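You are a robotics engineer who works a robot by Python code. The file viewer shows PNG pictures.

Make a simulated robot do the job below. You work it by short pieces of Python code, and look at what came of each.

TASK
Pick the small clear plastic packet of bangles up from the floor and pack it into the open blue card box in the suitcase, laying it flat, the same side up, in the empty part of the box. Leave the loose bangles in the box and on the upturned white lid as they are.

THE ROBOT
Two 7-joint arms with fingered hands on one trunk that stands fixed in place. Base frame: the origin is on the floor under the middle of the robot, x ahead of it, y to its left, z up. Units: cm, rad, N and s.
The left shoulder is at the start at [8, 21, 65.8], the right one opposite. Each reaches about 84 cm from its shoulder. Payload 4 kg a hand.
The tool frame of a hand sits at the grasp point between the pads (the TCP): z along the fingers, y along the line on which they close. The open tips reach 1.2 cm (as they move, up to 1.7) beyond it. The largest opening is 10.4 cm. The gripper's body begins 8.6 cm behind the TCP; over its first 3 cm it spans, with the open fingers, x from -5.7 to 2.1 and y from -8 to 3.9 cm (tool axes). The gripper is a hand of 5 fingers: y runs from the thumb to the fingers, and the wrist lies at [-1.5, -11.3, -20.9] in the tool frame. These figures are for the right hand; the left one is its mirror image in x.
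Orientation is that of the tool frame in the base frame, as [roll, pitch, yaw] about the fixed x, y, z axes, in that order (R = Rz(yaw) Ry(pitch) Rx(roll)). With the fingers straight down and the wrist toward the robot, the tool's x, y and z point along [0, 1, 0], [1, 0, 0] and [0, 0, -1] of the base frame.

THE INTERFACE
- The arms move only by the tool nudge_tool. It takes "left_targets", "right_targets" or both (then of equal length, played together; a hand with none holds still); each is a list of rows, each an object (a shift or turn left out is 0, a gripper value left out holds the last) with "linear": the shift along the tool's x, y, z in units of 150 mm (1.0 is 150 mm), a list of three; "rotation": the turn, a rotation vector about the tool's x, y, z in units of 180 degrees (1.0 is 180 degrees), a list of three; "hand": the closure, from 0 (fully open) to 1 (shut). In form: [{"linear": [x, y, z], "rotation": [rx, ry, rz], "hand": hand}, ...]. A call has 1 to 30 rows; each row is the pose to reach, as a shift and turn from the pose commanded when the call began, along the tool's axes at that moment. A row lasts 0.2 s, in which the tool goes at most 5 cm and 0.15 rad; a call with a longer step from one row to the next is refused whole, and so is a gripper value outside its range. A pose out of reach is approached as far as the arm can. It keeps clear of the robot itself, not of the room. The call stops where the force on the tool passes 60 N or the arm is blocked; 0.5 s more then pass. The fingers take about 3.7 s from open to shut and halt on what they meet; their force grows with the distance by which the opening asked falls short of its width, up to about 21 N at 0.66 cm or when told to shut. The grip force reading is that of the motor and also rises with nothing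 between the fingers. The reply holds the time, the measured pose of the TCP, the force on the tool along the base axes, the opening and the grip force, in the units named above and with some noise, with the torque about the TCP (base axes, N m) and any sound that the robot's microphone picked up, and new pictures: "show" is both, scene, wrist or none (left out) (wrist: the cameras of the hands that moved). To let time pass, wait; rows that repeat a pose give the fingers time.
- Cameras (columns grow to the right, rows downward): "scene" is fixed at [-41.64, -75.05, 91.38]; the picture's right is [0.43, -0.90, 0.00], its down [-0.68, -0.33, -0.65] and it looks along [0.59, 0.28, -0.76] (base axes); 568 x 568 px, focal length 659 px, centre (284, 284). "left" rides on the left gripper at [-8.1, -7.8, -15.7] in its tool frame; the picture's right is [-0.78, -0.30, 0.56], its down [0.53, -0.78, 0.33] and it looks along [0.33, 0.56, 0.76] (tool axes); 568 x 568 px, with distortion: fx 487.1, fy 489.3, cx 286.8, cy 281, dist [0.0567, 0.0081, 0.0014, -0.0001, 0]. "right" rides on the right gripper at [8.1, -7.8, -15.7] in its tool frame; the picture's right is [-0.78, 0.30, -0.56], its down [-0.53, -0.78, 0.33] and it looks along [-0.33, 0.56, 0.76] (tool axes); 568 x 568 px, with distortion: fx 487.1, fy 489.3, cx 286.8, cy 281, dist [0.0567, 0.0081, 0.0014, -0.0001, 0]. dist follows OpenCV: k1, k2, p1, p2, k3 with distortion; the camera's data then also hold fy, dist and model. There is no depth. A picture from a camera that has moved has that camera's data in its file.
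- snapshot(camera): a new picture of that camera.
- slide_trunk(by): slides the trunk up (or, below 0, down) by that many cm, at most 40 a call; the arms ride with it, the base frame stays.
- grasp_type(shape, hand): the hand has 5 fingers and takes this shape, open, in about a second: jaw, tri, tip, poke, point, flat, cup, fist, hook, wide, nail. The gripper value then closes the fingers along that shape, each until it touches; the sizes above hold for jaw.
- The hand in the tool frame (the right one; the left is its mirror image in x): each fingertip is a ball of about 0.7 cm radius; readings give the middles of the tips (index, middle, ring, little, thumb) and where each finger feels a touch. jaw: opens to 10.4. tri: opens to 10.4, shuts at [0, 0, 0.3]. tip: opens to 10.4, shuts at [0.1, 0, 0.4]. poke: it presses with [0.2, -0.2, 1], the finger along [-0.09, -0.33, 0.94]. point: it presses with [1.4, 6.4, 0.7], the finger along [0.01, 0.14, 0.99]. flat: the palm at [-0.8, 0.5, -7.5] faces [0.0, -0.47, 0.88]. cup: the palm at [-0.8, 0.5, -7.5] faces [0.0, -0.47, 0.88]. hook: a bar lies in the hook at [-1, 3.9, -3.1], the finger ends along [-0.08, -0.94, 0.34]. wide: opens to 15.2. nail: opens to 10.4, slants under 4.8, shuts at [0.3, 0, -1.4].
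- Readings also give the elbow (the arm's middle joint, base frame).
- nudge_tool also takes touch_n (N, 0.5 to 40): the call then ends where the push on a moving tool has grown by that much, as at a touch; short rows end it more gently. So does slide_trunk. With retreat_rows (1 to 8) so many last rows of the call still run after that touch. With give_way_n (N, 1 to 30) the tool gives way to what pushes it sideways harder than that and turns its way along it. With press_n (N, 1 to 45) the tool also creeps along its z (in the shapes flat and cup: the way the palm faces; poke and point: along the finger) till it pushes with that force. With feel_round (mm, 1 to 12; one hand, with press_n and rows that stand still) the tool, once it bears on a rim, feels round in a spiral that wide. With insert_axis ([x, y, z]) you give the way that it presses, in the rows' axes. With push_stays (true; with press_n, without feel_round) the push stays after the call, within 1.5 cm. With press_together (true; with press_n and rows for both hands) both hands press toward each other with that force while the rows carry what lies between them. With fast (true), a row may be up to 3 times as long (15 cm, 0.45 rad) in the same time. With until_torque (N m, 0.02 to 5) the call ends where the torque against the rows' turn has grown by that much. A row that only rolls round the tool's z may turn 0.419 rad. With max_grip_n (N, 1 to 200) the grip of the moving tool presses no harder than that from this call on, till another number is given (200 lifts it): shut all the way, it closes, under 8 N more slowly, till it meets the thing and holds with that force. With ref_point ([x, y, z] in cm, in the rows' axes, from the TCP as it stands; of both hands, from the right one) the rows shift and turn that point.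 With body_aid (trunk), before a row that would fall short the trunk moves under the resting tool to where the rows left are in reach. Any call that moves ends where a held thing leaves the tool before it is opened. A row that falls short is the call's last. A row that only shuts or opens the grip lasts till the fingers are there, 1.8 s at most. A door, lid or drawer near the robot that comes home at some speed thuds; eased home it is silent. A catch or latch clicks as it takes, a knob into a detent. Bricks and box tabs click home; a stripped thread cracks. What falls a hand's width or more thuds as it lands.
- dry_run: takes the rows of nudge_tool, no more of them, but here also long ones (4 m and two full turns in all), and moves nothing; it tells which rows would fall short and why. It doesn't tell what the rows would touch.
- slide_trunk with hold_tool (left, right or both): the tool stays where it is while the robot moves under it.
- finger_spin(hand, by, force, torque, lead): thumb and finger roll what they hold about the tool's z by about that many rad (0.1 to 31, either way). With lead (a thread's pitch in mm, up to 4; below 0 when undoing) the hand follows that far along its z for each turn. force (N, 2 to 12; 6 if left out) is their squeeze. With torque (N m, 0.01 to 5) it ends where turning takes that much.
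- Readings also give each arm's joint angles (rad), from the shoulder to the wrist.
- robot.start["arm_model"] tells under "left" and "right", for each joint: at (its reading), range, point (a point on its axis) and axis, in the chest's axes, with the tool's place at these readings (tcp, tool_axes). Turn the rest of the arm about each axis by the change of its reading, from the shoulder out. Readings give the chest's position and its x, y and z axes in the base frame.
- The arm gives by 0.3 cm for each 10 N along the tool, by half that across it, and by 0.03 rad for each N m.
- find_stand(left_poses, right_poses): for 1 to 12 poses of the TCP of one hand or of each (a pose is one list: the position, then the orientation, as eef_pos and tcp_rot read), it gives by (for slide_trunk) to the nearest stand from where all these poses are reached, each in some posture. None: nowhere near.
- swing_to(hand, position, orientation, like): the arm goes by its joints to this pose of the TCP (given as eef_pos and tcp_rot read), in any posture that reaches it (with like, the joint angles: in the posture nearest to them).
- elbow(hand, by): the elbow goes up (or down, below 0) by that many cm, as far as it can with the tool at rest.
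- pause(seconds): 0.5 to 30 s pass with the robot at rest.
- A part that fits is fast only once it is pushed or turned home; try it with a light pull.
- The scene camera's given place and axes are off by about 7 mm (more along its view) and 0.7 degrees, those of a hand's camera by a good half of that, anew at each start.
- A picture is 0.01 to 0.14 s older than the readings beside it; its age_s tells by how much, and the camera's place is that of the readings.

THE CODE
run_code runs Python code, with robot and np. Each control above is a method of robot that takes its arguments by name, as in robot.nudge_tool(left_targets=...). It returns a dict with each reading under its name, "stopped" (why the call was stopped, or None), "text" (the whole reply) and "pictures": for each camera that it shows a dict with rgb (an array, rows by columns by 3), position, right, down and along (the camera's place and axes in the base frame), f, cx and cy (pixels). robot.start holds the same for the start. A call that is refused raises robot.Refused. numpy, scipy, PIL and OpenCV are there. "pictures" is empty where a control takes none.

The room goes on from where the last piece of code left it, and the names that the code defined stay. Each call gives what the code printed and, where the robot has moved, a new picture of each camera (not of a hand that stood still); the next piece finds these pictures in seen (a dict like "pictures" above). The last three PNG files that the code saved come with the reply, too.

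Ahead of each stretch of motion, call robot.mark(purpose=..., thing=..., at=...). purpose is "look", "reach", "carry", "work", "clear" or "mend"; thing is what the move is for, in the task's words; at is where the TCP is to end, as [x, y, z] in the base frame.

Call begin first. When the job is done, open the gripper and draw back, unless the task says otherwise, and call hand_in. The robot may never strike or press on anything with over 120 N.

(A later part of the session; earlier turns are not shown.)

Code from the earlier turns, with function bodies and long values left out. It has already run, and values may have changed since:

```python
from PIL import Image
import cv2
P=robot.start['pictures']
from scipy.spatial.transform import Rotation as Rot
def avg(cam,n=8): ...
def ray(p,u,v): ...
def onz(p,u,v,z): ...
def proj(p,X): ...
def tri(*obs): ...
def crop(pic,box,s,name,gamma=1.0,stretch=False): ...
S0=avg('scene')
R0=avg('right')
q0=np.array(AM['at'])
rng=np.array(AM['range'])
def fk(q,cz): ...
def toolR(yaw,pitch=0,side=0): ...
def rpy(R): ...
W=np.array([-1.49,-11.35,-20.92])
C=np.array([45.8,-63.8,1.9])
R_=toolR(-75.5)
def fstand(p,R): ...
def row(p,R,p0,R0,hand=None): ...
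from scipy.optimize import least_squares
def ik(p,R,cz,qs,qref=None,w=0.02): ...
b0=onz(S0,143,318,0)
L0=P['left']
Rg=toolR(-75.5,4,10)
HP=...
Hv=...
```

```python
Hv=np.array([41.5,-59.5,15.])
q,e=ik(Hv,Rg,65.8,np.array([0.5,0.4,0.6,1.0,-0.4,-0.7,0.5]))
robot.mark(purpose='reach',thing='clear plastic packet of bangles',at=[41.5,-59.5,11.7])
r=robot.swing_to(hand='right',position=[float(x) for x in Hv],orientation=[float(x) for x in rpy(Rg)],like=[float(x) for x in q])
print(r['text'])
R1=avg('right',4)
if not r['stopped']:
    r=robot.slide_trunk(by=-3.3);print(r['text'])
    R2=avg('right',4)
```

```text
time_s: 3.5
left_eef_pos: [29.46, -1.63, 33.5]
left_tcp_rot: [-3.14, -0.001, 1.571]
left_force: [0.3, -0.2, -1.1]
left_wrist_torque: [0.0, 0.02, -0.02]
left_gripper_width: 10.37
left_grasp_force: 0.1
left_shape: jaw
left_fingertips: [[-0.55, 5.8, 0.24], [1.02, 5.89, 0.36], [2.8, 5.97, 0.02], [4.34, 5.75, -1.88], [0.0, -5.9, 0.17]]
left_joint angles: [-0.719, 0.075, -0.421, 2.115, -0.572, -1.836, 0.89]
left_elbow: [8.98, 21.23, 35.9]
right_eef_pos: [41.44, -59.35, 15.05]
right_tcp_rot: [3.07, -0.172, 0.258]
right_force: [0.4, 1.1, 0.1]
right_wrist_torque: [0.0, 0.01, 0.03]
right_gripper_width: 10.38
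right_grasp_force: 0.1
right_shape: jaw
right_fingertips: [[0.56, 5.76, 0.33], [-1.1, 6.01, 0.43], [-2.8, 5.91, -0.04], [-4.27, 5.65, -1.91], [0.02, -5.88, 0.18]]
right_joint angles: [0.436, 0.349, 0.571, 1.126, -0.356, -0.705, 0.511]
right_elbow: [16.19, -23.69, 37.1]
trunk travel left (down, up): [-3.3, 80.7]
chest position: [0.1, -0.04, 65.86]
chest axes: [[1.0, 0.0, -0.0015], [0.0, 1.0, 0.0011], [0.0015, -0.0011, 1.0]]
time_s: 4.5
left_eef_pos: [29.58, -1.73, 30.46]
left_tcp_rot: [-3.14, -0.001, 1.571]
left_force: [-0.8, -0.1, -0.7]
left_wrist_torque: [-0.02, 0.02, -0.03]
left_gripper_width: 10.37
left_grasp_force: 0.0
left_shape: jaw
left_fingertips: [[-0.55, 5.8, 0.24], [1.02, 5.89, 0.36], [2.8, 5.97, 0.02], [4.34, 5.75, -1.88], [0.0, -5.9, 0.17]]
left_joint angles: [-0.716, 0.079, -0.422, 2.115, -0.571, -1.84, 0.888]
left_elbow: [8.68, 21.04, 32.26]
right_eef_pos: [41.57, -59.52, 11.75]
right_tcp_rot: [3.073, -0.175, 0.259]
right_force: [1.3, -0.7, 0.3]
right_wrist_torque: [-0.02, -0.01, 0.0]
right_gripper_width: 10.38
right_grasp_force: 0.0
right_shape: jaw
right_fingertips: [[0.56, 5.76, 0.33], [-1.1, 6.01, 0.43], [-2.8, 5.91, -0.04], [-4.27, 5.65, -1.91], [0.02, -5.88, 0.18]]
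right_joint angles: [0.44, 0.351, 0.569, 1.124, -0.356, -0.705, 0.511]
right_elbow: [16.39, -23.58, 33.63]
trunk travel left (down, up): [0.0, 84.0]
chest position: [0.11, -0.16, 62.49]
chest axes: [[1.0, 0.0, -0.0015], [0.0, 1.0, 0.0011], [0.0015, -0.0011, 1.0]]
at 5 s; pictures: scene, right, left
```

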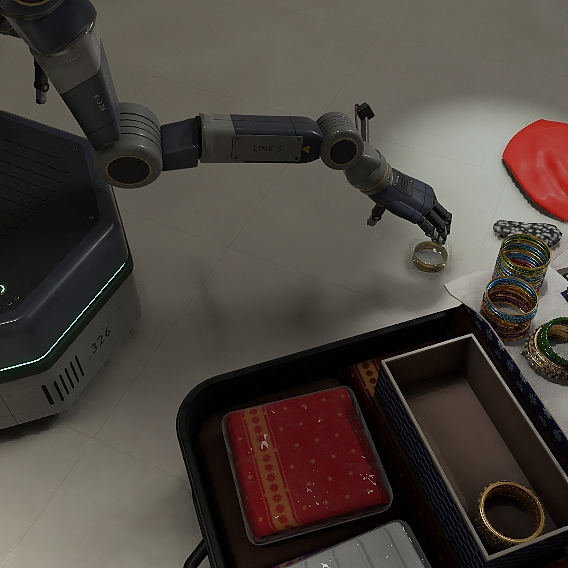

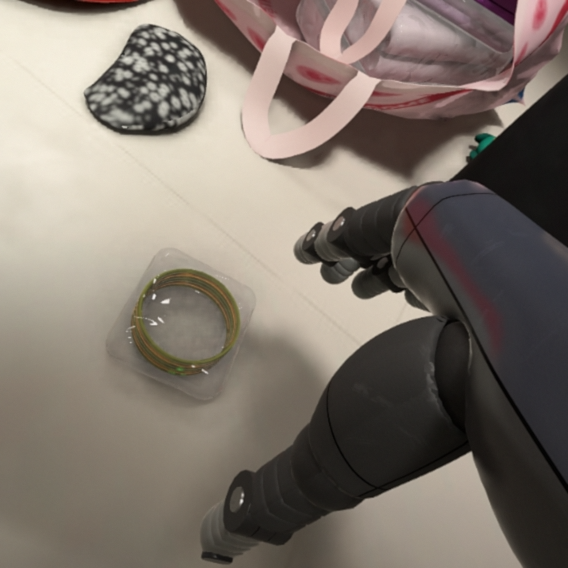

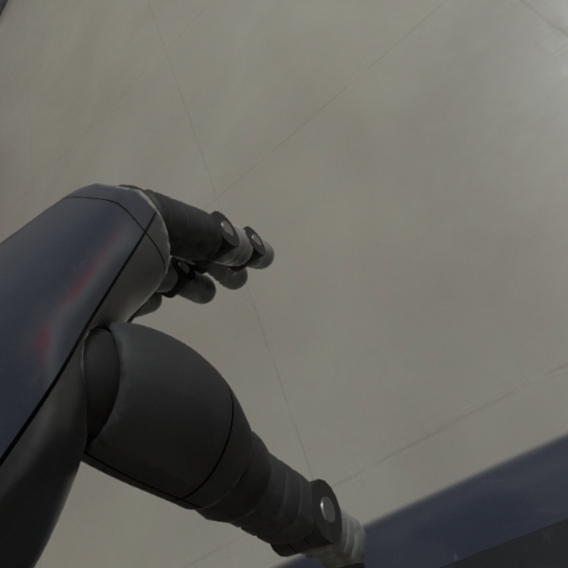

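```python
def avg(cam,n=8):
    ps=[robot.snapshot(camera=cam)['pictures'][cam] for i in range(n)]
    p=dict(ps[-1]); p['rgb']=np.mean([np.asarray(x['rgb']).astype(float) for x in ps],0)
    for k in ('position','right','down','along'): p[k]=np.mean([x[k] for x in ps],0)
    return p
R2=avg('right',8)
print({a:b for a,b in R2.items() if a!='rgb'})
crop(R2,(90,230,270,410),6,'a.png',stretch=(50,210))
crop(R1,(80,230,260,410),6,'b.png',stretch=(50,210))
def top(p,c,half,z,s=60):
    n=int(2*half*s);g=(np.arange(n)+.5)/s-half
    X,Y=np.meshgrid(c[0]+g,c[1]-g);uv=proj(p,np.stack([X.ravel(),Y.ravel(),np.full(n*n,z)],1)).reshape(n,n,2).astype(np.float32)
    a=cv2.remap(np.asarray(p['rgb']).astype(np.float32),uv[...,0],uv[...,1],cv2.INTER_CUBIC)
    return a
a=top(R2,(46,-64),7,1.3);a=np.clip((a-50)/160*255,0,255).astype(np.uint8).copy()
for i in range(15):
    for j in range(15): cv2.circle(a,(i*60,j*60),4 if (i==7 and j==7) else 1,(255,0,0),-1)
Image.fromarray(a).save('c.png')
```

```text
{'position': array([ 44.38, -49.51,  28.03]), 'right': array([-0.77, -0.47,  0.43]), 'down': array([-0.64,  0.61, -0.47]), 'along': array([-0.04, -0.64, -0.77]), 'f': 487.1, 'cx': 286.8, 'cy': 281.0, 'fy': 489.3, 'dist': array([ 0.06,  0.01,  0.  , -0.  ,  0.  ]), 'model': 'radial', 'age_s': 0.046}
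at 5 s; pictures: a.png, b.png, c.png
```

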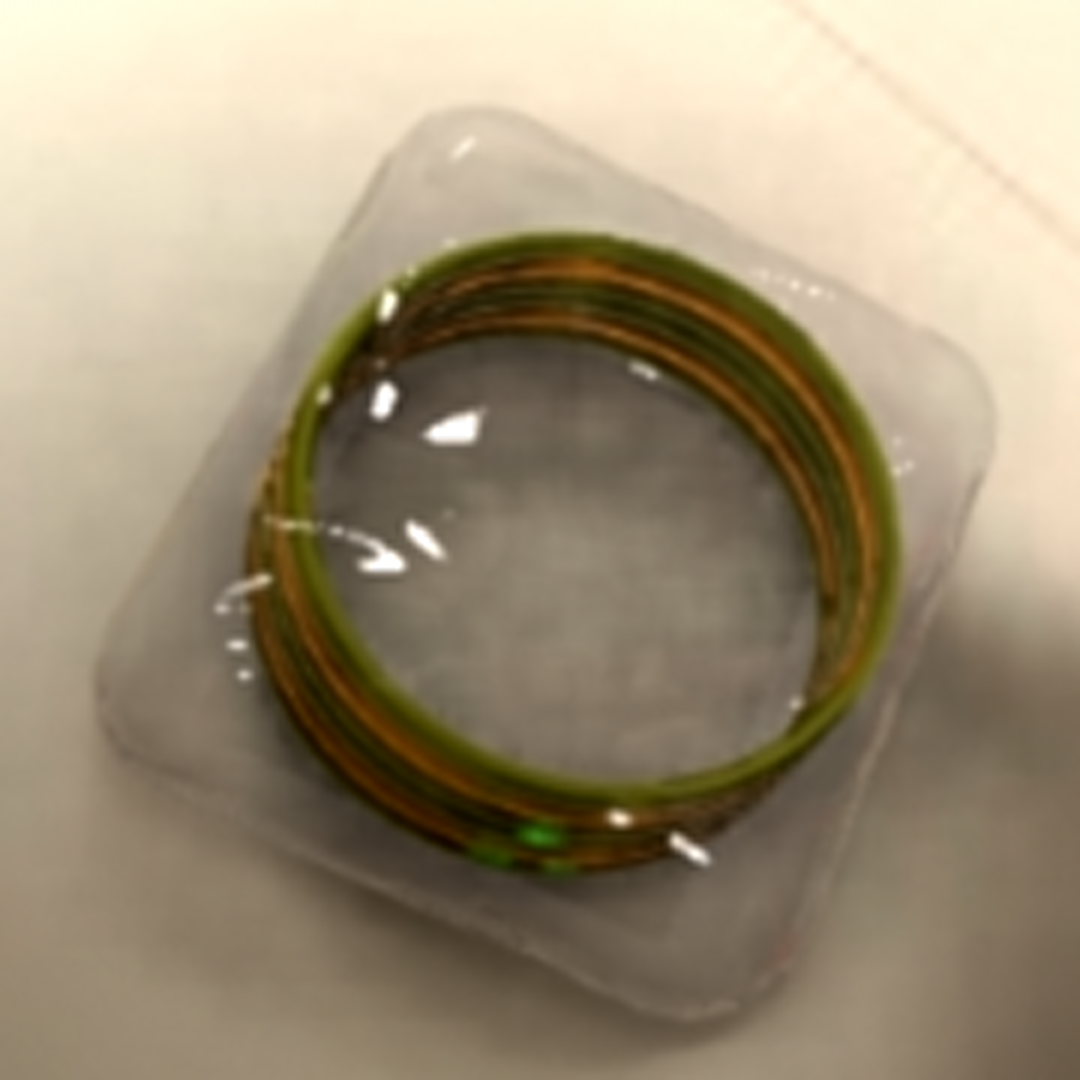

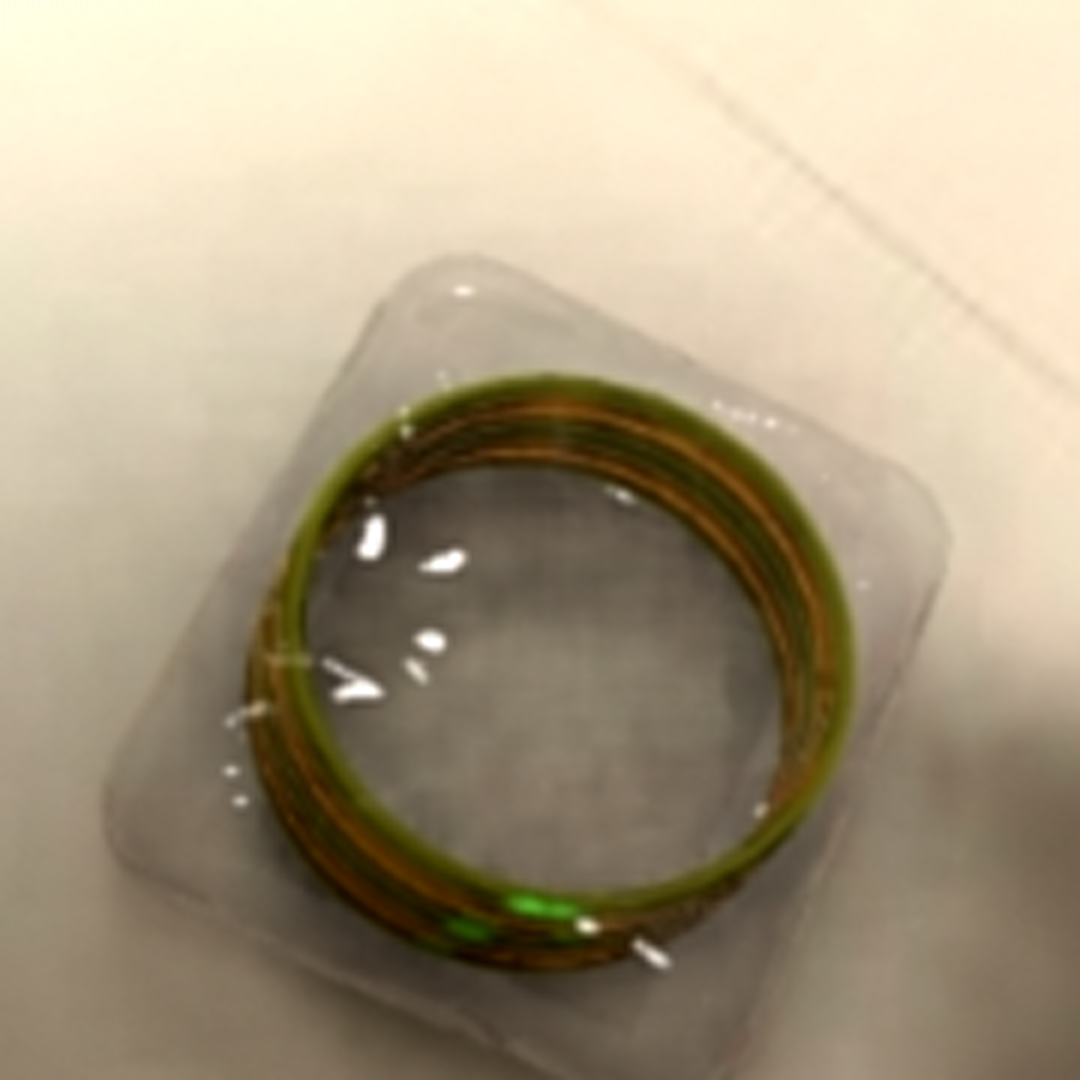

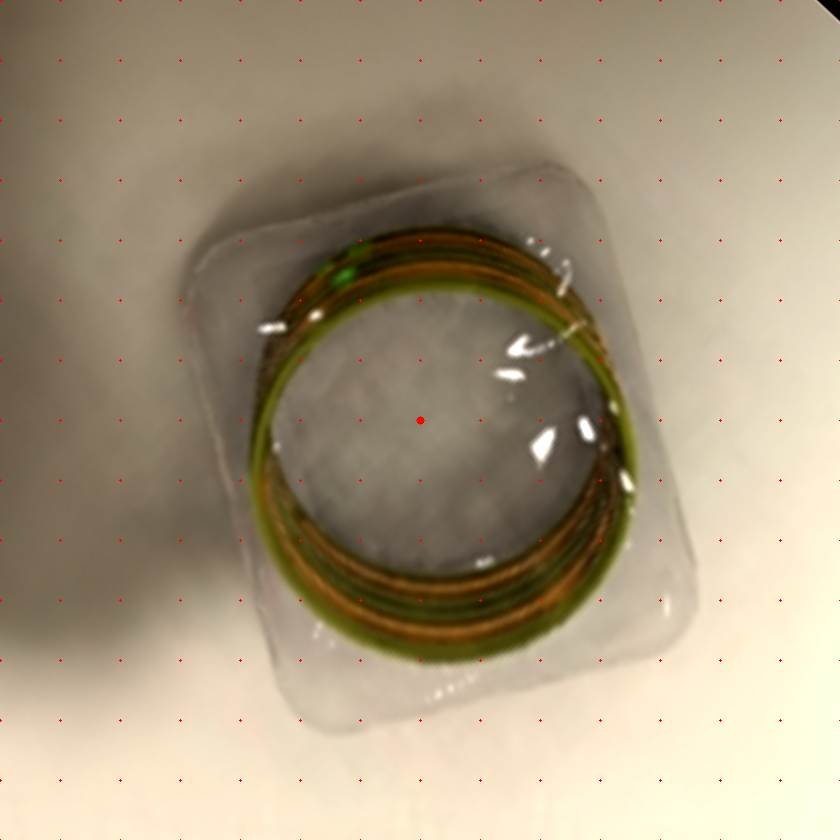

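```python
PC=np.array([46.35,-64.4,0])
def pose(r): return np.array(r['right_eef_pos']),Rot.from_euler('xyz',r['right_tcp_rot']).as_matrix()
cmd_p=np.array([41.5,-59.5,11.7]);cmd_R=Rg.copy()
SH=np.array([8.07,-21.0,62.5])
for yaw,pt,sd in [(-70,3,3),(-70,2,4),(-72,4,4)]:
  R=toolR(yaw,pt,sd)
  for b in (1.2,2,2.4,2.8):
    p=PC-toolR(yaw)[:,1]*b+[0,0,1.0]
    print(yaw,pt,sd,b,p,round(np.linalg.norm(p+R@W-SH),2),robot.dry_run(right_targets=[row(p+[0,0,3],R,cmd_p,cmd_R),row(p,R,cmd_p,cmd_R)])['text'].split('\n')[0])
p,R=pose(r)
im=np.clip(255*(R2['rgb']/255)**0.6,0,255).astype(np.uint8);im=cv2.resize(im,None,fx=2,fy=2,interpolation=cv2.INTER_CUBIC)
for t in r['right_fingertips']:
    X=p+R@np.array(t);uv=proj(R2,X)[0];d=(X-R2['position'])@R2['along']
    cv2.circle(im,(int(uv[0]*2+.5),int(uv[1]*2+.5)),int(2*487*.7/d),(255,0,0),1)
Image.fromarray(im).save('a.png')
```

```text
-70 3 3 1.2 [ 45.94 -63.27   1.  ] 60.59 right hand would fall short: row 2 (row 2: joint 4 at its end (1 is at the shoulder); short by 0.7 cm and 0.0 rad; no clear posture reaches the last pose from here; with body_aid the robot looks for a place from which the rows are in reach)
-70 3 3 2 [ 45.67 -62.52   1.  ] 60.06 every row is in reach
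-70 3 3 2.4 [ 45.53 -62.14   1.  ] 59.8 every row is in reach
-70 3 3 2.8 [ 45.39 -61.77   1.  ] 59.54 every row is in reach
-70 2 4 1.2 [ 45.94 -63.27   1.  ] 60.6 right hand would fall short: row 2 (row 2: joint 4 at its end (1 is at the shoulder); short by 0.7 cm and 0.0 rad; no clear posture reaches the last pose from here; with body_aid the robot looks for a place from which the rows are in reach)
-70 2 4 2 [ 45.67 -62.52   1.  ] 60.07 every row is in reach
-70 2 4 2.4 [ 45.53 -62.14   1.  ] 59.8 every row is in reach
-70 2 4 2.8 [ 45.39 -61.77   1.  ] 59.54 every row is in reach
-72 4 4 1.2 [ 45.98 -63.26   1.  ] 60.52 right hand would fall short: row 2 (row 2: joint 4 at its end (1 is at the shoulder); short by 0.6 cm and 0.0 rad; no clear posture reaches the last pose from here; with body_aid the robot looks for a place from which the rows are in reach)
-72 4 4 2 [ 45.73 -62.5    1.  ] 60.01 every row is in reach
-72 4 4 2.4 [ 45.61 -62.12   1.  ] 59.75 every row is in reach
-72 4 4 2.8 [ 45.48 -61.74   1.  ] 59.5 every row is in reach
at 5 s; pictures: scene, a.png
```

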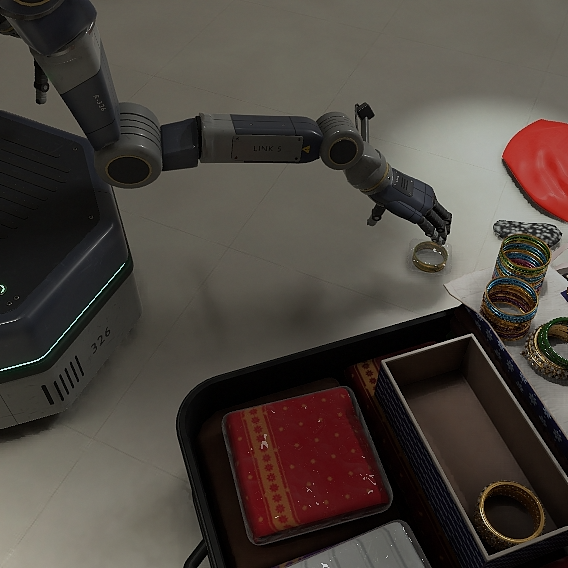

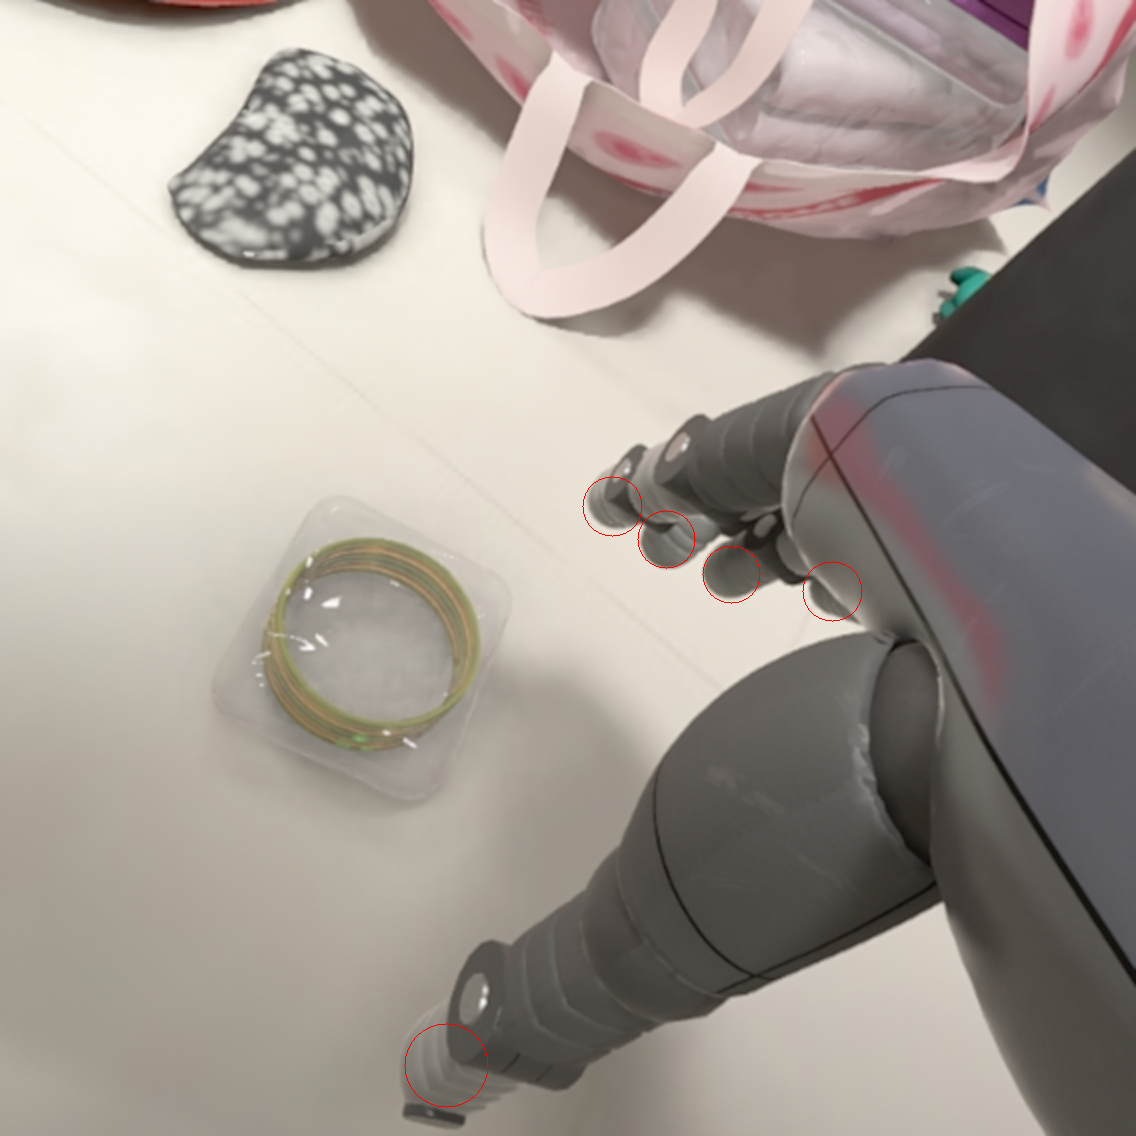

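```python
from scipy.spatial.transform import Slerp
def show(r):
    print('stopped:',r['stopped']);print('\n'.join(l for l in r['text'].split('\n') if not l.startswith(('left','chest axes'))))
def play(poses,**kw):
    global cmd_p,cmd_R
    rows=[row(p,R,cmd_p,cmd_R,h) for p,R,h in poses]
    r=robot.nudge_tool(right_targets=rows,**kw)
    if r['stopped']: cmd_p,cmd_R=pose(r)
    else: cmd_p,cmd_R=np.array(poses[-1][0],float),poses[-1][1]
    return r
def slerp(A,B,s): return Slerp([0,1],Rot.from_matrix([A,B]))(float(np.clip(s,0,1))).as_matrix()
YAW=-70.5;Rk=toolR(YAW,3,3)
G=PC-toolR(YAW)[:,1]*2.3
robot.mark(purpose='reach',thing='clear plastic packet of bangles',at=[float(G[0]),float(G[1]),1.0])
r=robot.grasp_type(shape='wide',hand='right');show(r)
tgt=G+[0,0,3.0];n=7;ps=[]
for i in range(1,n+1):
    s=i/n;e=s*s*(3-2*s);sx=min(1,s*1.2);ex=sx*sx*(3-2*sx)
    p=cmd_p+(tgt-cmd_p)*[ex,ex,e];ps.append((p,slerp(cmd_R,Rk,ex),0.09))
r=play(ps);show(r)
p,R=pose(r);print(p+np.array(r['right_fingertips'])@R.T, tgt, rpy(Rk))
```

```text
stopped: None
time_s: 5.4
right_eef_pos: [41.58, -59.52, 11.74]
right_tcp_rot: [3.073, -0.175, 0.259]
right_force: [-0.3, -0.6, 0.4]
right_wrist_torque: [-0.01, -0.04, 0.03]
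right_gripper_width: 15.0
right_grasp_force: 0.0
right_shape: wide
right_fingertips: [[0.5, 8.22, -1.33], [-1.06, 8.25, -1.21], [-2.78, 8.16, -1.46], [-4.4, 7.35, -3.24], [-0.08, -8.27, -1.38]]
right_joint angles: [0.44, 0.351, 0.569, 1.122, -0.356, -0.705, 0.511]
right_elbow: [16.44, -23.73, 33.8]
trunk travel left (down, up): [0.0, 84.0]
chest position: [0.11, -0.16, 62.49]
stopped: None
time_s: 7.2
right_eef_pos: [45.62, -62.38, 2.92]
right_tcp_rot: [3.092, -0.052, 0.345]
right_force: [0.1, 0.0, 1.4]
right_wrist_torque: [0.03, -0.03, 0.01]
right_gripper_width: 13.66
right_grasp_force: 0.1
right_shape: wide
right_fingertips: [[0.59, 7.55, -0.79], [-1.1, 7.58, -0.71], [-2.86, 7.67, -1.14], [-4.3, 7.07, -3.04], [-0.07, -7.68, -0.75]]
right_joint angles: [0.674, 0.689, 0.494, 0.332, -0.932, -0.37, 0.852]
right_elbow: [22.49, -31.27, 38.02]
right joints allow a turn about the tool's z of: [0.0, 0.0]
trunk travel left (down, up): [0.0, 84.0]
chest position: [0.13, -0.17, 62.49]
[[ 48.65 -69.26   4.11]
 [ 47.08 -69.86   3.95]
 [ 45.43 -70.53   4.29]
 [ 43.75 -70.4    6.08]
 [ 42.93 -55.16   3.28]] [ 45.58 -62.23   3.  ] [ 3.09 -0.05  0.34]
at 7 s; pictures: scene, right
```

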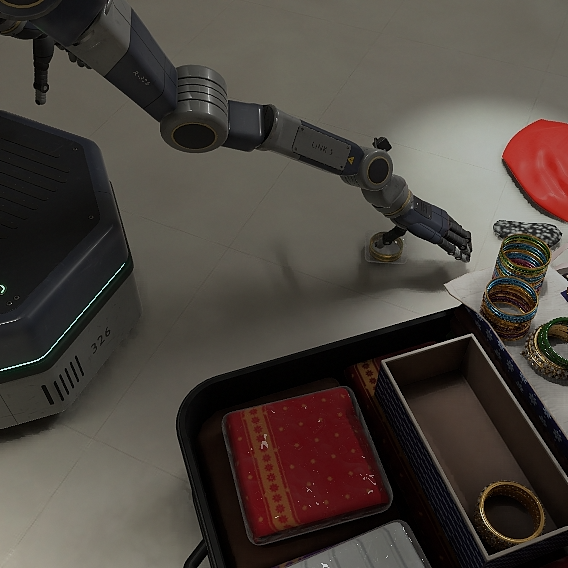

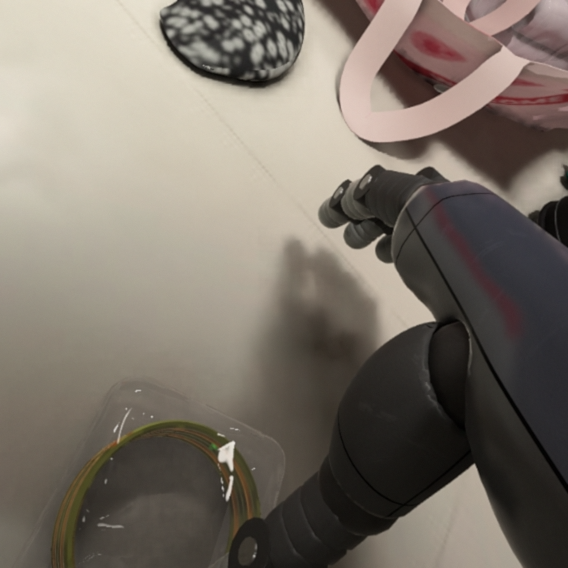

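```python
r3=r
R3=avg('right',6);S3=avg('scene',6)
crop(S3,(345,200,435,290),10,'a.png',stretch=(20,140))
crop(R3,(0,340,330,568),3,'b.png',stretch=(20,150))
def topimg(p,c,z,lo,hi,name):
    a=top(p,c,7,z);a=np.clip((a-lo)/(hi-lo)*255,0,255).astype(np.uint8).copy()
    for i in range(15):
        for j in range(15): cv2.circle(a,(i*60,j*60),4 if (i==7 and j==7) else 1,(255,0,0),-1)
    if name: Image.fromarray(a).save(name)
    return a
Image.fromarray(np.hstack([topimg(R3,(44,-57),1.3,20,150,None),topimg(S3,(44,-57),1.3,20,140,None)])).save('c.png')
print(onz(S0,390+41,215+38.5,2.05))
```

```text
[ 46.15 -63.55   2.05]
at 7 s; pictures: a.png, b.png, c.png
```

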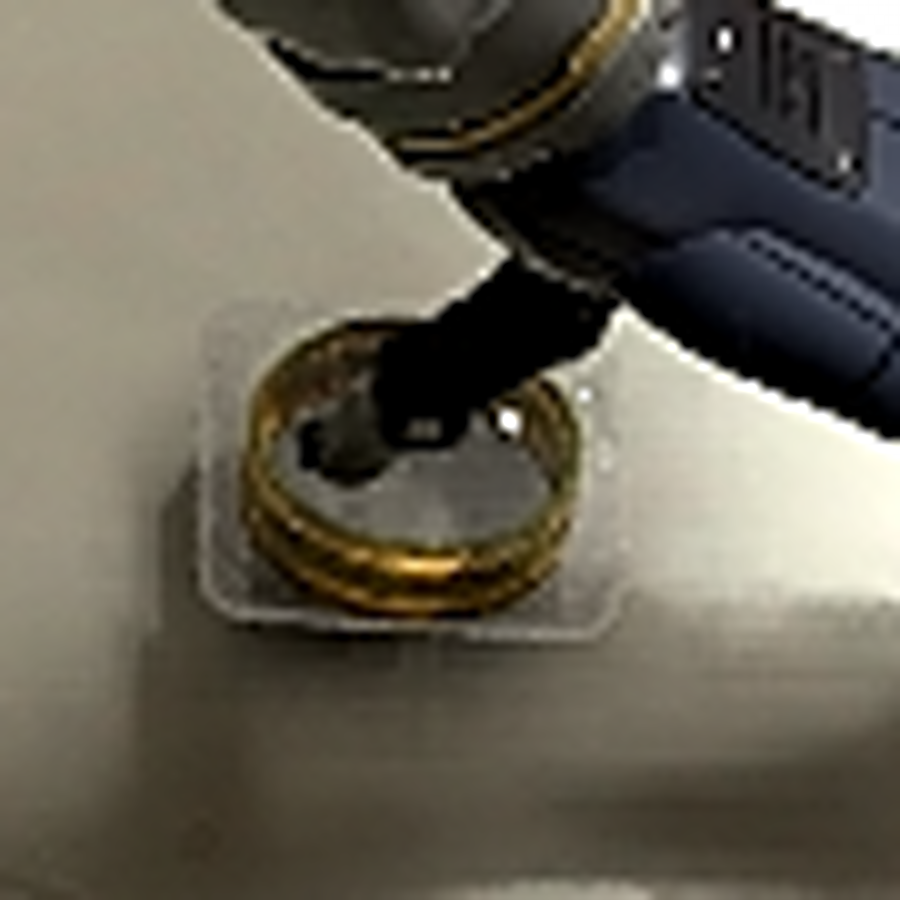

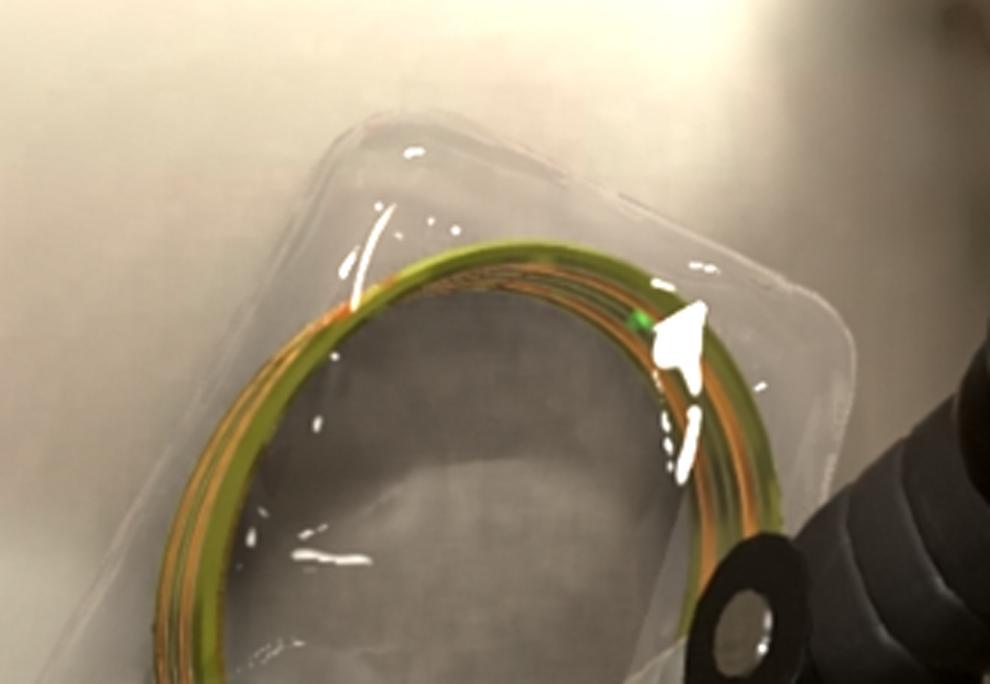

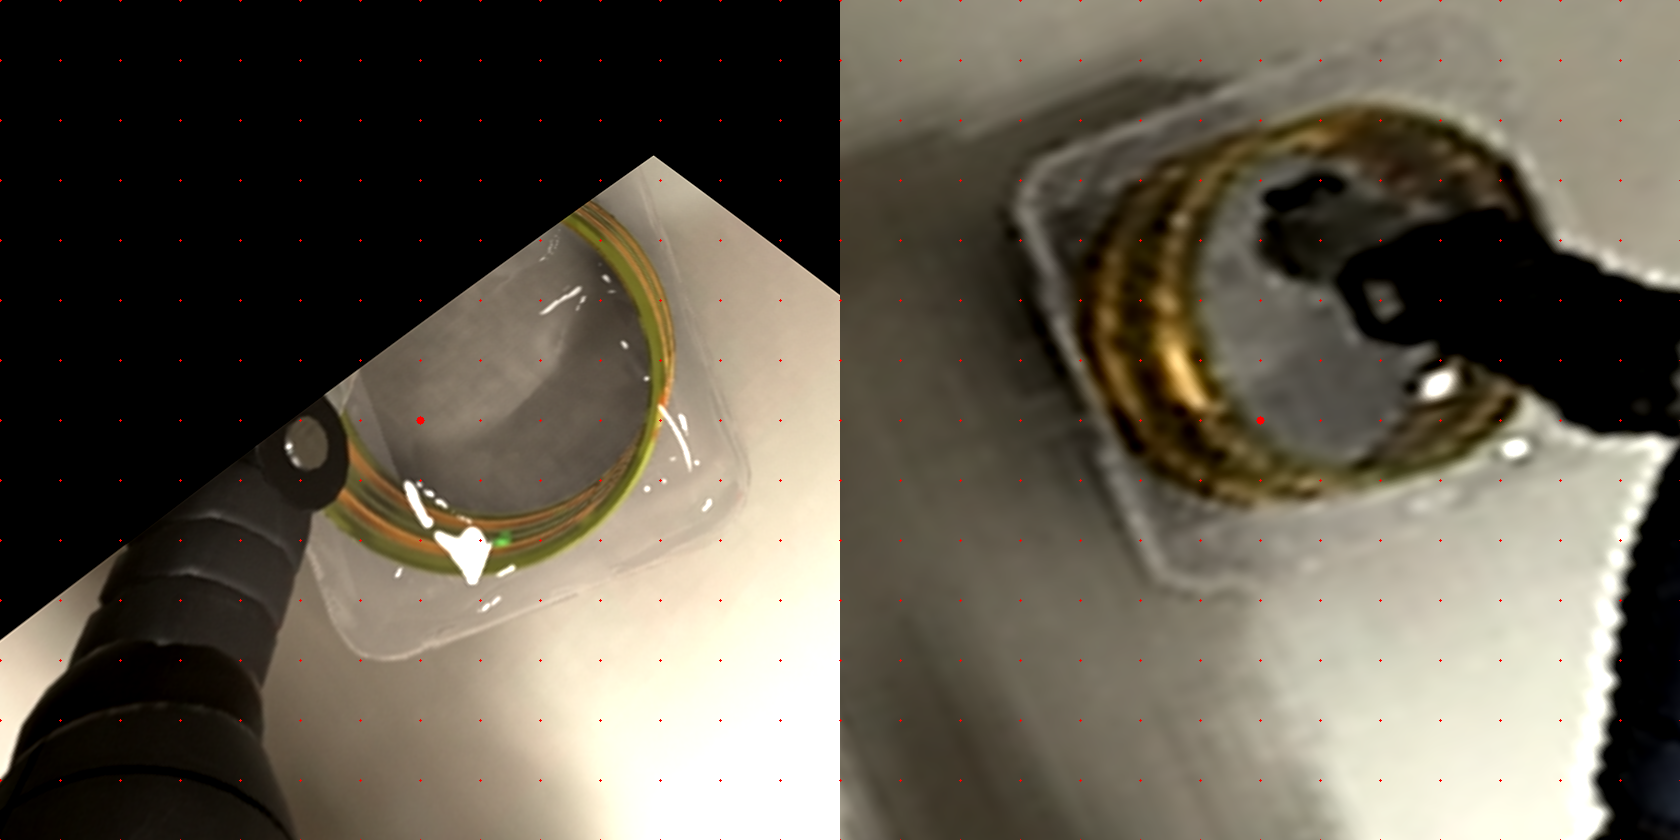

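```python
print('scene check',onz(S3,386.5,243.5,2.05)+[0.2,-0.85,0])
PC=np.array([45.05,-56.2,0]);YAW=-69.5;Rk=toolR(YAW)
G=PC+Rk[:,0]*0.4
robot.mark(purpose='reach',thing='clear plastic packet of bangles',at=[float(G[0]),float(G[1]),1.95])
p0=cmd_p.copy();R0_=cmd_R.copy();ps=[]
for s,z,h in [(0.04,3.9,0.09),(0.22,4.7,0.11),(0.5,5.0,0.16),(0.78,4.9,0.21),(0.95,4.4,0.26),(1,3.7,0.3)]:
    p=p0+(G-p0)*s;p[2]=z;ps.append((p,slerp(R0_,Rk,s),h))
r=play(ps)
if not r['stopped']:
    r=play([(G+[0,0,z],Rk,0.3) for z in (3.2,2.7,2.25,1.95)],touch_n=6)
show(r)
p,R=pose(r);print(p+np.array(r['right_fingertips'])@R.T)
R4=avg('right',4)
a=topimg(R4,(45,-56),1.3,20,170,None)
for t in r['right_fingertips']:
    X=p+R@np.array(t);cv2.circle(a,(int(420+(X[0]-45)*60),int(420-(X[1]+56)*60)),42,(0,255,255),1)
Image.fromarray(a).save('a.png')
```

```text
scene check [ 45.24 -56.05   2.05]
stopped: None
time_s: 10.0
right_eef_pos: [45.42, -55.98, 1.98]
right_tcp_rot: [3.141, -0.002, 0.356]
right_force: [0.3, 0.8, -0.2]
right_wrist_torque: [0.03, -0.01, 0.01]
right_gripper_width: 10.67
right_grasp_force: 0.1
right_shape: wide
right_fingertips: [[0.58, 5.94, 0.16], [-1.1, 6.05, 0.29], [-2.68, 6.06, -0.08], [-4.32, 5.84, -1.96], [-0.05, -6.11, 0.16]]
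right_joint angles: [0.469, 0.545, 0.52, 0.559, -0.838, -0.524, 0.836]
right_elbow: [20.96, -26.5, 35.8]
right joints allow a turn about the tool's z of: [0.524, 0.0]
trunk travel left (down, up): [0.0, 84.0]
chest position: [0.13, -0.16, 62.49]
[[ 48.03 -61.35   1.82]
 [ 46.5  -62.03   1.69]
 [ 45.02 -62.59   2.06]
 [ 43.4  -62.96   3.93]
 [ 43.24 -50.27   1.82]]
at 10 s; pictures: scene, right, a.png
```

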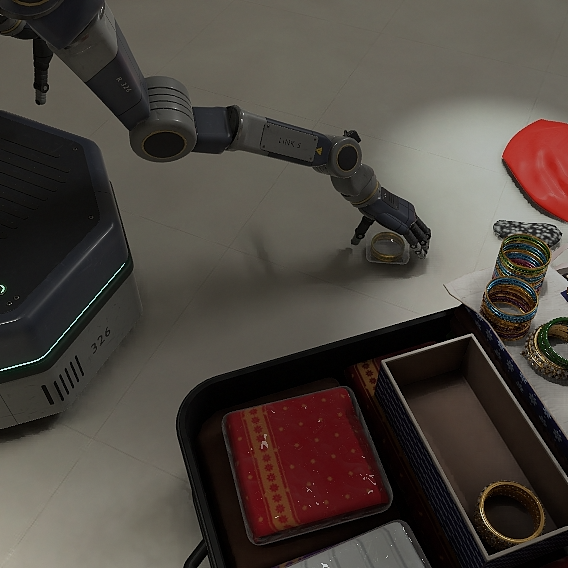

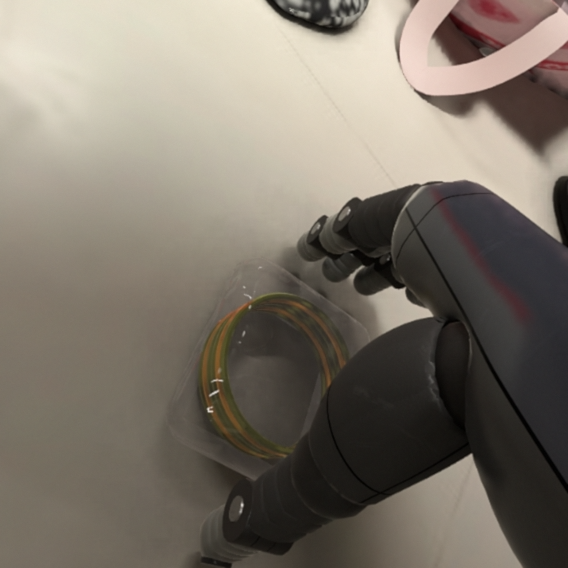

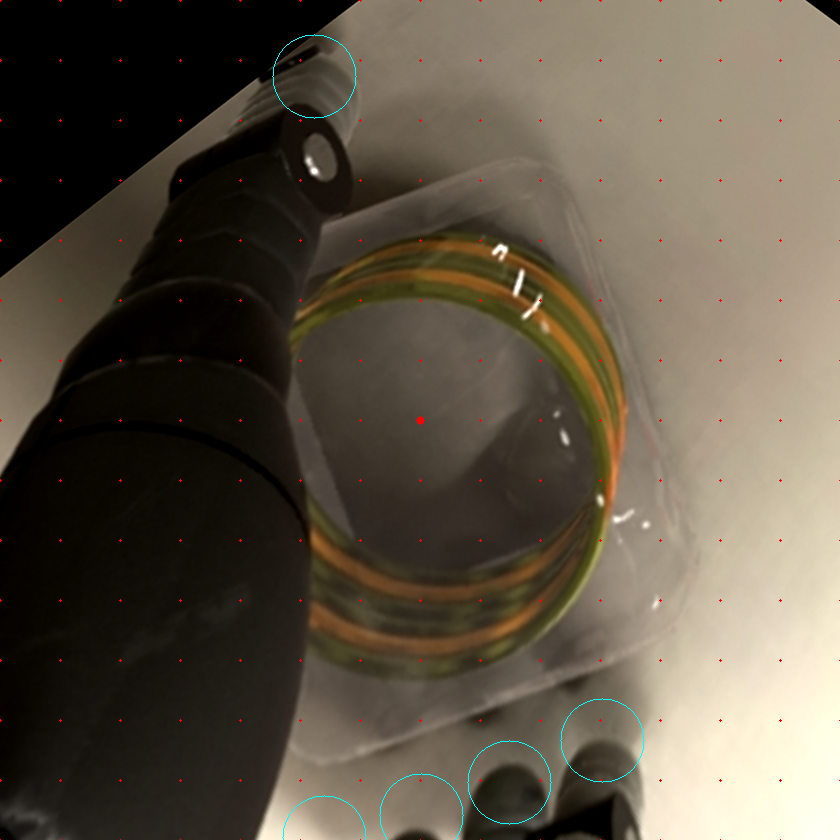

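```python
G=G+Rk[:,1]*0.3
robot.mark(purpose='reach',thing='clear plastic packet of bangles',at=[float(G[0]),float(G[1]),1.8])
r=play([(G+[0,0,1.8],Rk,0.38),(G+[0,0,1.8],Rk,1.0),(G+[0,0,1.8],Rk,1.0)],max_grip_n=9)
show(r);r5=r
p,R=pose(r);print(p+np.array(r['right_fingertips'])@R.T)
R5=avg('right',4)
crop(R5,(130,220,430,520),3,'a.png',stretch=(10,170))
```

```text
stopped: None
time_s: 12.9
right_eef_pos: [45.5, -56.4, 1.85]
right_tcp_rot: [-3.141, 0.0, 0.356]
right_force: [1.0, -0.3, 1.4]
right_mean force: [-0.01, 0.29, 0.71]
right_wrist_torque: [0.02, 0.03, 0.0]
right_gripper_width: 7.39
right_grasp_force: 9.1
right_shape: wide
right_fingertips: [[0.6, 3.34, 0.41], [-1.12, 3.34, 0.4], [-2.74, 3.21, -0.08], [-4.3, 2.93, -1.19], [0.02, -5.69, 0.31]]
right_touch: [[0.6, 2.89, 0.39], [-1.11, 2.79, 0.62], [-2.72, 2.57, 0.16], -, [0.18, -4.84, -0.2]]
right_joint angles: [0.483, 0.56, 0.517, 0.527, -0.859, -0.513, 0.85]
right_elbow: [21.42, -26.66, 36.23]
right joints allow a turn about the tool's z of: [0.524, 0.0]
trunk travel left (down, up): [0.0, 84.0]
chest position: [0.12, -0.15, 62.49]
[[ 47.23 -59.32   1.44]
 [ 45.61 -59.92   1.45]
 [ 44.05 -60.36   1.93]
 [ 42.49 -60.65   3.04]
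 [ 43.54 -51.06   1.54]]
at 13 s; pictures: scene, right, a.png
```

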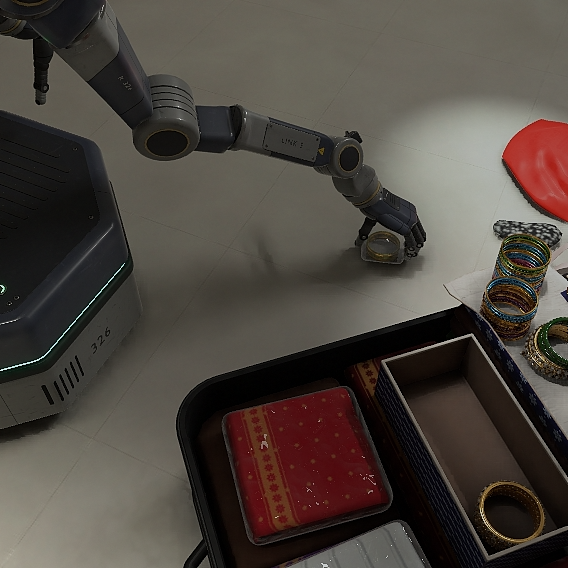

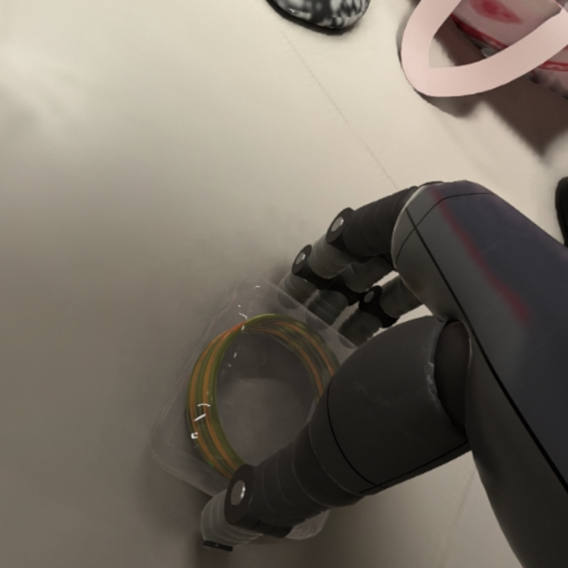

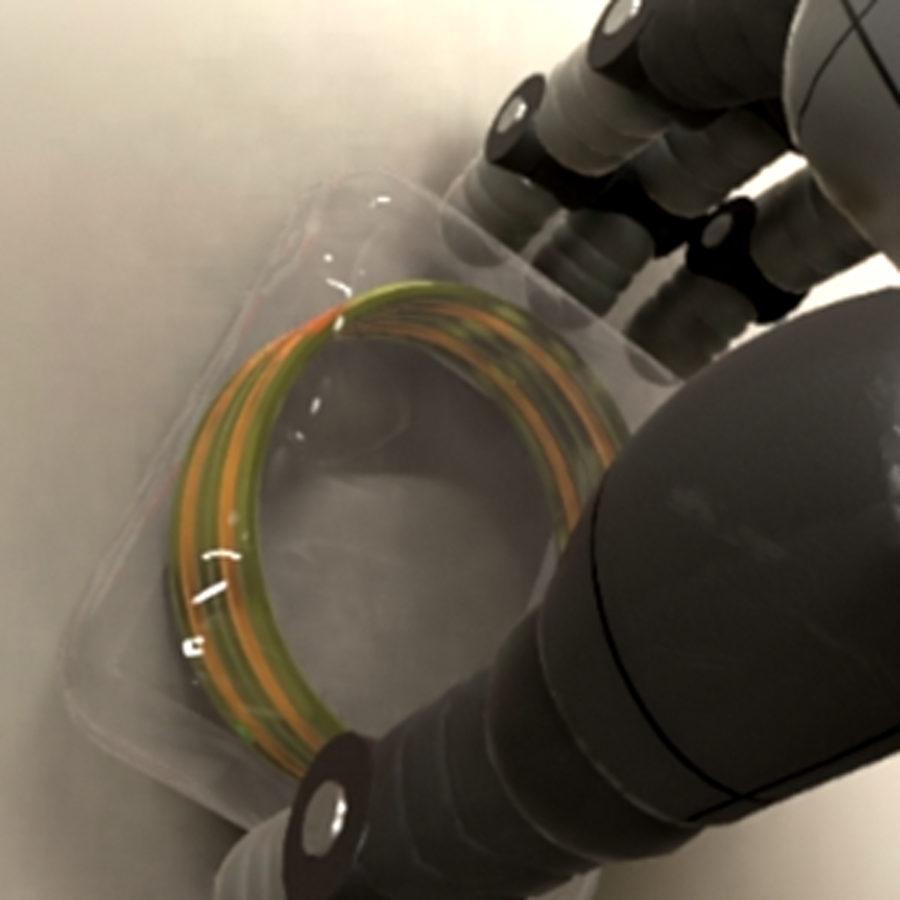

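```python
CAM=np.array([8.1,-7.8,-15.7])
def campose(p,R):
    d=dict(R5);d['position']=p+R@CAM;d['right']=R@[-0.777,0.296,-0.556];d['down']=R@[-0.533,-0.778,0.332];d['along']=R@[-0.335,0.555,0.762];return d
K={'bNL':onz(S0,382,361,21),'bNR':onz(S0,472,334,21),'bFL':onz(S0,487,561,21),'gold':onz(S0,512,512,17),'st1':onz(S0,510,298,29),'st2':onz(S0,525,252,31),'lid':onz(S0,444,284,25)}
print(K)
for p,yaw in [((24,-57,35),-120),((20,-58,35),-128),((18,-60,35),-135),((16,-62,35),-135)]:
    c=campose(np.array(p,float),toolR(yaw));print(p,yaw,{k:proj(c,v)[0].round() for k,v in K.items()})
def bez(P,s):
    P=[np.array(x,float) for x in P]
    while len(P)>1: P=[a+(b-a)*s for a,b in zip(P[:-1],P[1:])]
    return P[0]
ss=lambda s:(lambda t:t*t*(3-2*t))(min(1,max(0,s)))
W1=np.array([19,-59,35.]);n=20
path=[(bez([cmd_p,cmd_p+[0,0,16],[35,-54,35],W1],ss(i/n)),toolR(YAW+(-130-YAW)*ss((i/n-0.15)/0.85)),None) for i in range(1,n+1)]
print(max(np.linalg.norm(a[0]-b[0]) for a,b in zip(path,path[1:])))
print(robot.dry_run(right_targets=[row(p,R,cmd_p,cmd_R) for p,R,h in path]+[row([6,-76,33],toolR(-135.6),cmd_p,cmd_R),row([6,-76,15],toolR(-135.6),cmd_p,cmd_R)])['text'])
```

```text
{'bNL': array([  6.61, -65.97,  21.  ]), 'bNR': array([ 15.76, -75.24,  21.  ]), 'bFL': array([-12.13, -84.26,  21.  ]), 'gold': array([ -3.84, -86.02,  17.  ]), 'st1': array([ 16.6, -78. ,  29. ]), 'st2': array([ 23.04, -77.9 ,  31.  ]), 'lid': array([ 18.97, -69.72,  25.  ])}
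(24, -57, 35) -120 {'bNL': array([346., 292.]), 'bNR': array([243., 178.]), 'bFL': array([439., 156.]), 'gold': array([362., 146.]), 'st1': array([284.,  84.]), 'st2': array([213.,  29.]), 'lid': array([240., 211.])}
(20, -58, 35) -128 {'bNL': array([296., 279.]), 'bNR': array([168., 167.]), 'bFL': array([386., 116.]), 'gold': array([305., 113.]), 'st1': array([194.,  59.]), 'st2': array([92.,  3.]), 'lid': array([160., 210.])}
(18, -60, 35) -135 {'bNL': array([270., 289.]), 'bNR': array([120., 187.]), 'bFL': array([350.,  97.]), 'gold': array([263., 101.]), 'st1': array([132.,  72.]), 'st2': array([ 2., 26.]), 'lid': array([113., 244.])}
(16, -62, 35) -135 {'bNL': array([258., 319.]), 'bNR': array([ 98., 216.]), 'bFL': array([343., 113.]), 'gold': array([254., 118.]), 'st1': array([107., 102.]), 'st2': array([-42.,  61.]), 'lid': array([ 87., 284.])}
3.533222663734767
every row is in reach
right fingertips at the last pose, as now bent (base frame): [[4.1, -78.7, 14.6], [2.9, -77.5, 14.6], [1.8, -76.2, 15.0], [0.9, -75.0, 16.2], [10.1, -72.0, 14.7]]
at 13 s; pictures: scene
```

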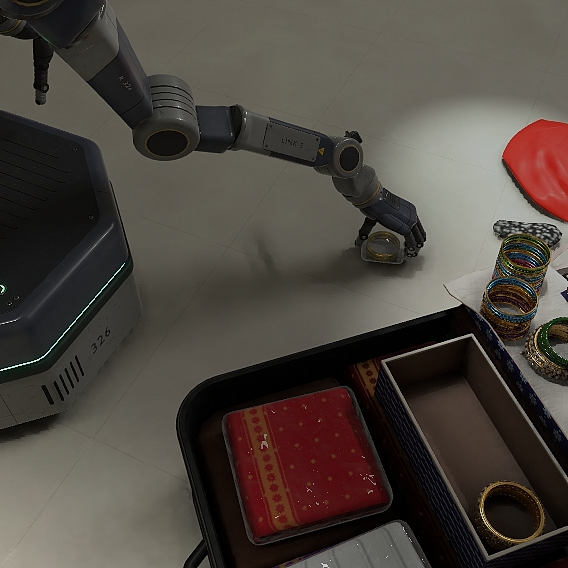

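```python
W1=np.array([17,-60,35.]);n=20
path=[(bez([cmd_p,cmd_p+[0,0,16],[35,-53,35],W1],ss(i/n)),toolR(YAW+(-126-YAW)*ss((i/n-0.15)/0.85)),None) for i in range(1,n+1)]
robot.mark(purpose='carry',thing='clear plastic packet of bangles',at=[float(x) for x in W1])
r=play(path);show(r);r6=r
R6=avg('right',8);S6=avg('scene',8)
crop(R6,(0,0,568,568),2,'a.png',gamma=0.6)
crop(S6,(168,68,568,568),2,'b.png',gamma=0.6)
```

```text
stopped: None
time_s: 17.4
right_eef_pos: [16.99, -60.05, 34.99]
right_tcp_rot: [-3.138, 0.004, -0.628]
right_force: [0.5, 0.0, 0.4]
right_wrist_torque: [0.0, 0.01, 0.0]
right_gripper_width: 7.39
right_grasp_force: 9.4
right_shape: wide
right_fingertips: [[0.6, 3.34, 0.41], [-1.12, 3.34, 0.4], [-2.74, 3.21, -0.08], [-4.35, 2.83, -1.21], [-0.05, -5.69, 0.28]]
right_touch: [[0.56, 2.9, 0.61], [-1.08, 2.77, 0.66], [-2.75, 2.63, 0.18], -, [-0.02, -4.94, -0.08]]
right_joint angles: [0.522, 0.567, 0.752, 1.848, -0.883, -1.696, 0.541]
right_elbow: [21.76, -27.24, 36.27]
right joints allow a turn about the tool's z of: [2.618, -1.745]
trunk travel left (down, up): [0.0, 84.0]
chest position: [0.1, -0.16, 62.47]
at 17 s; pictures: scene, right, a.png, b.png
```

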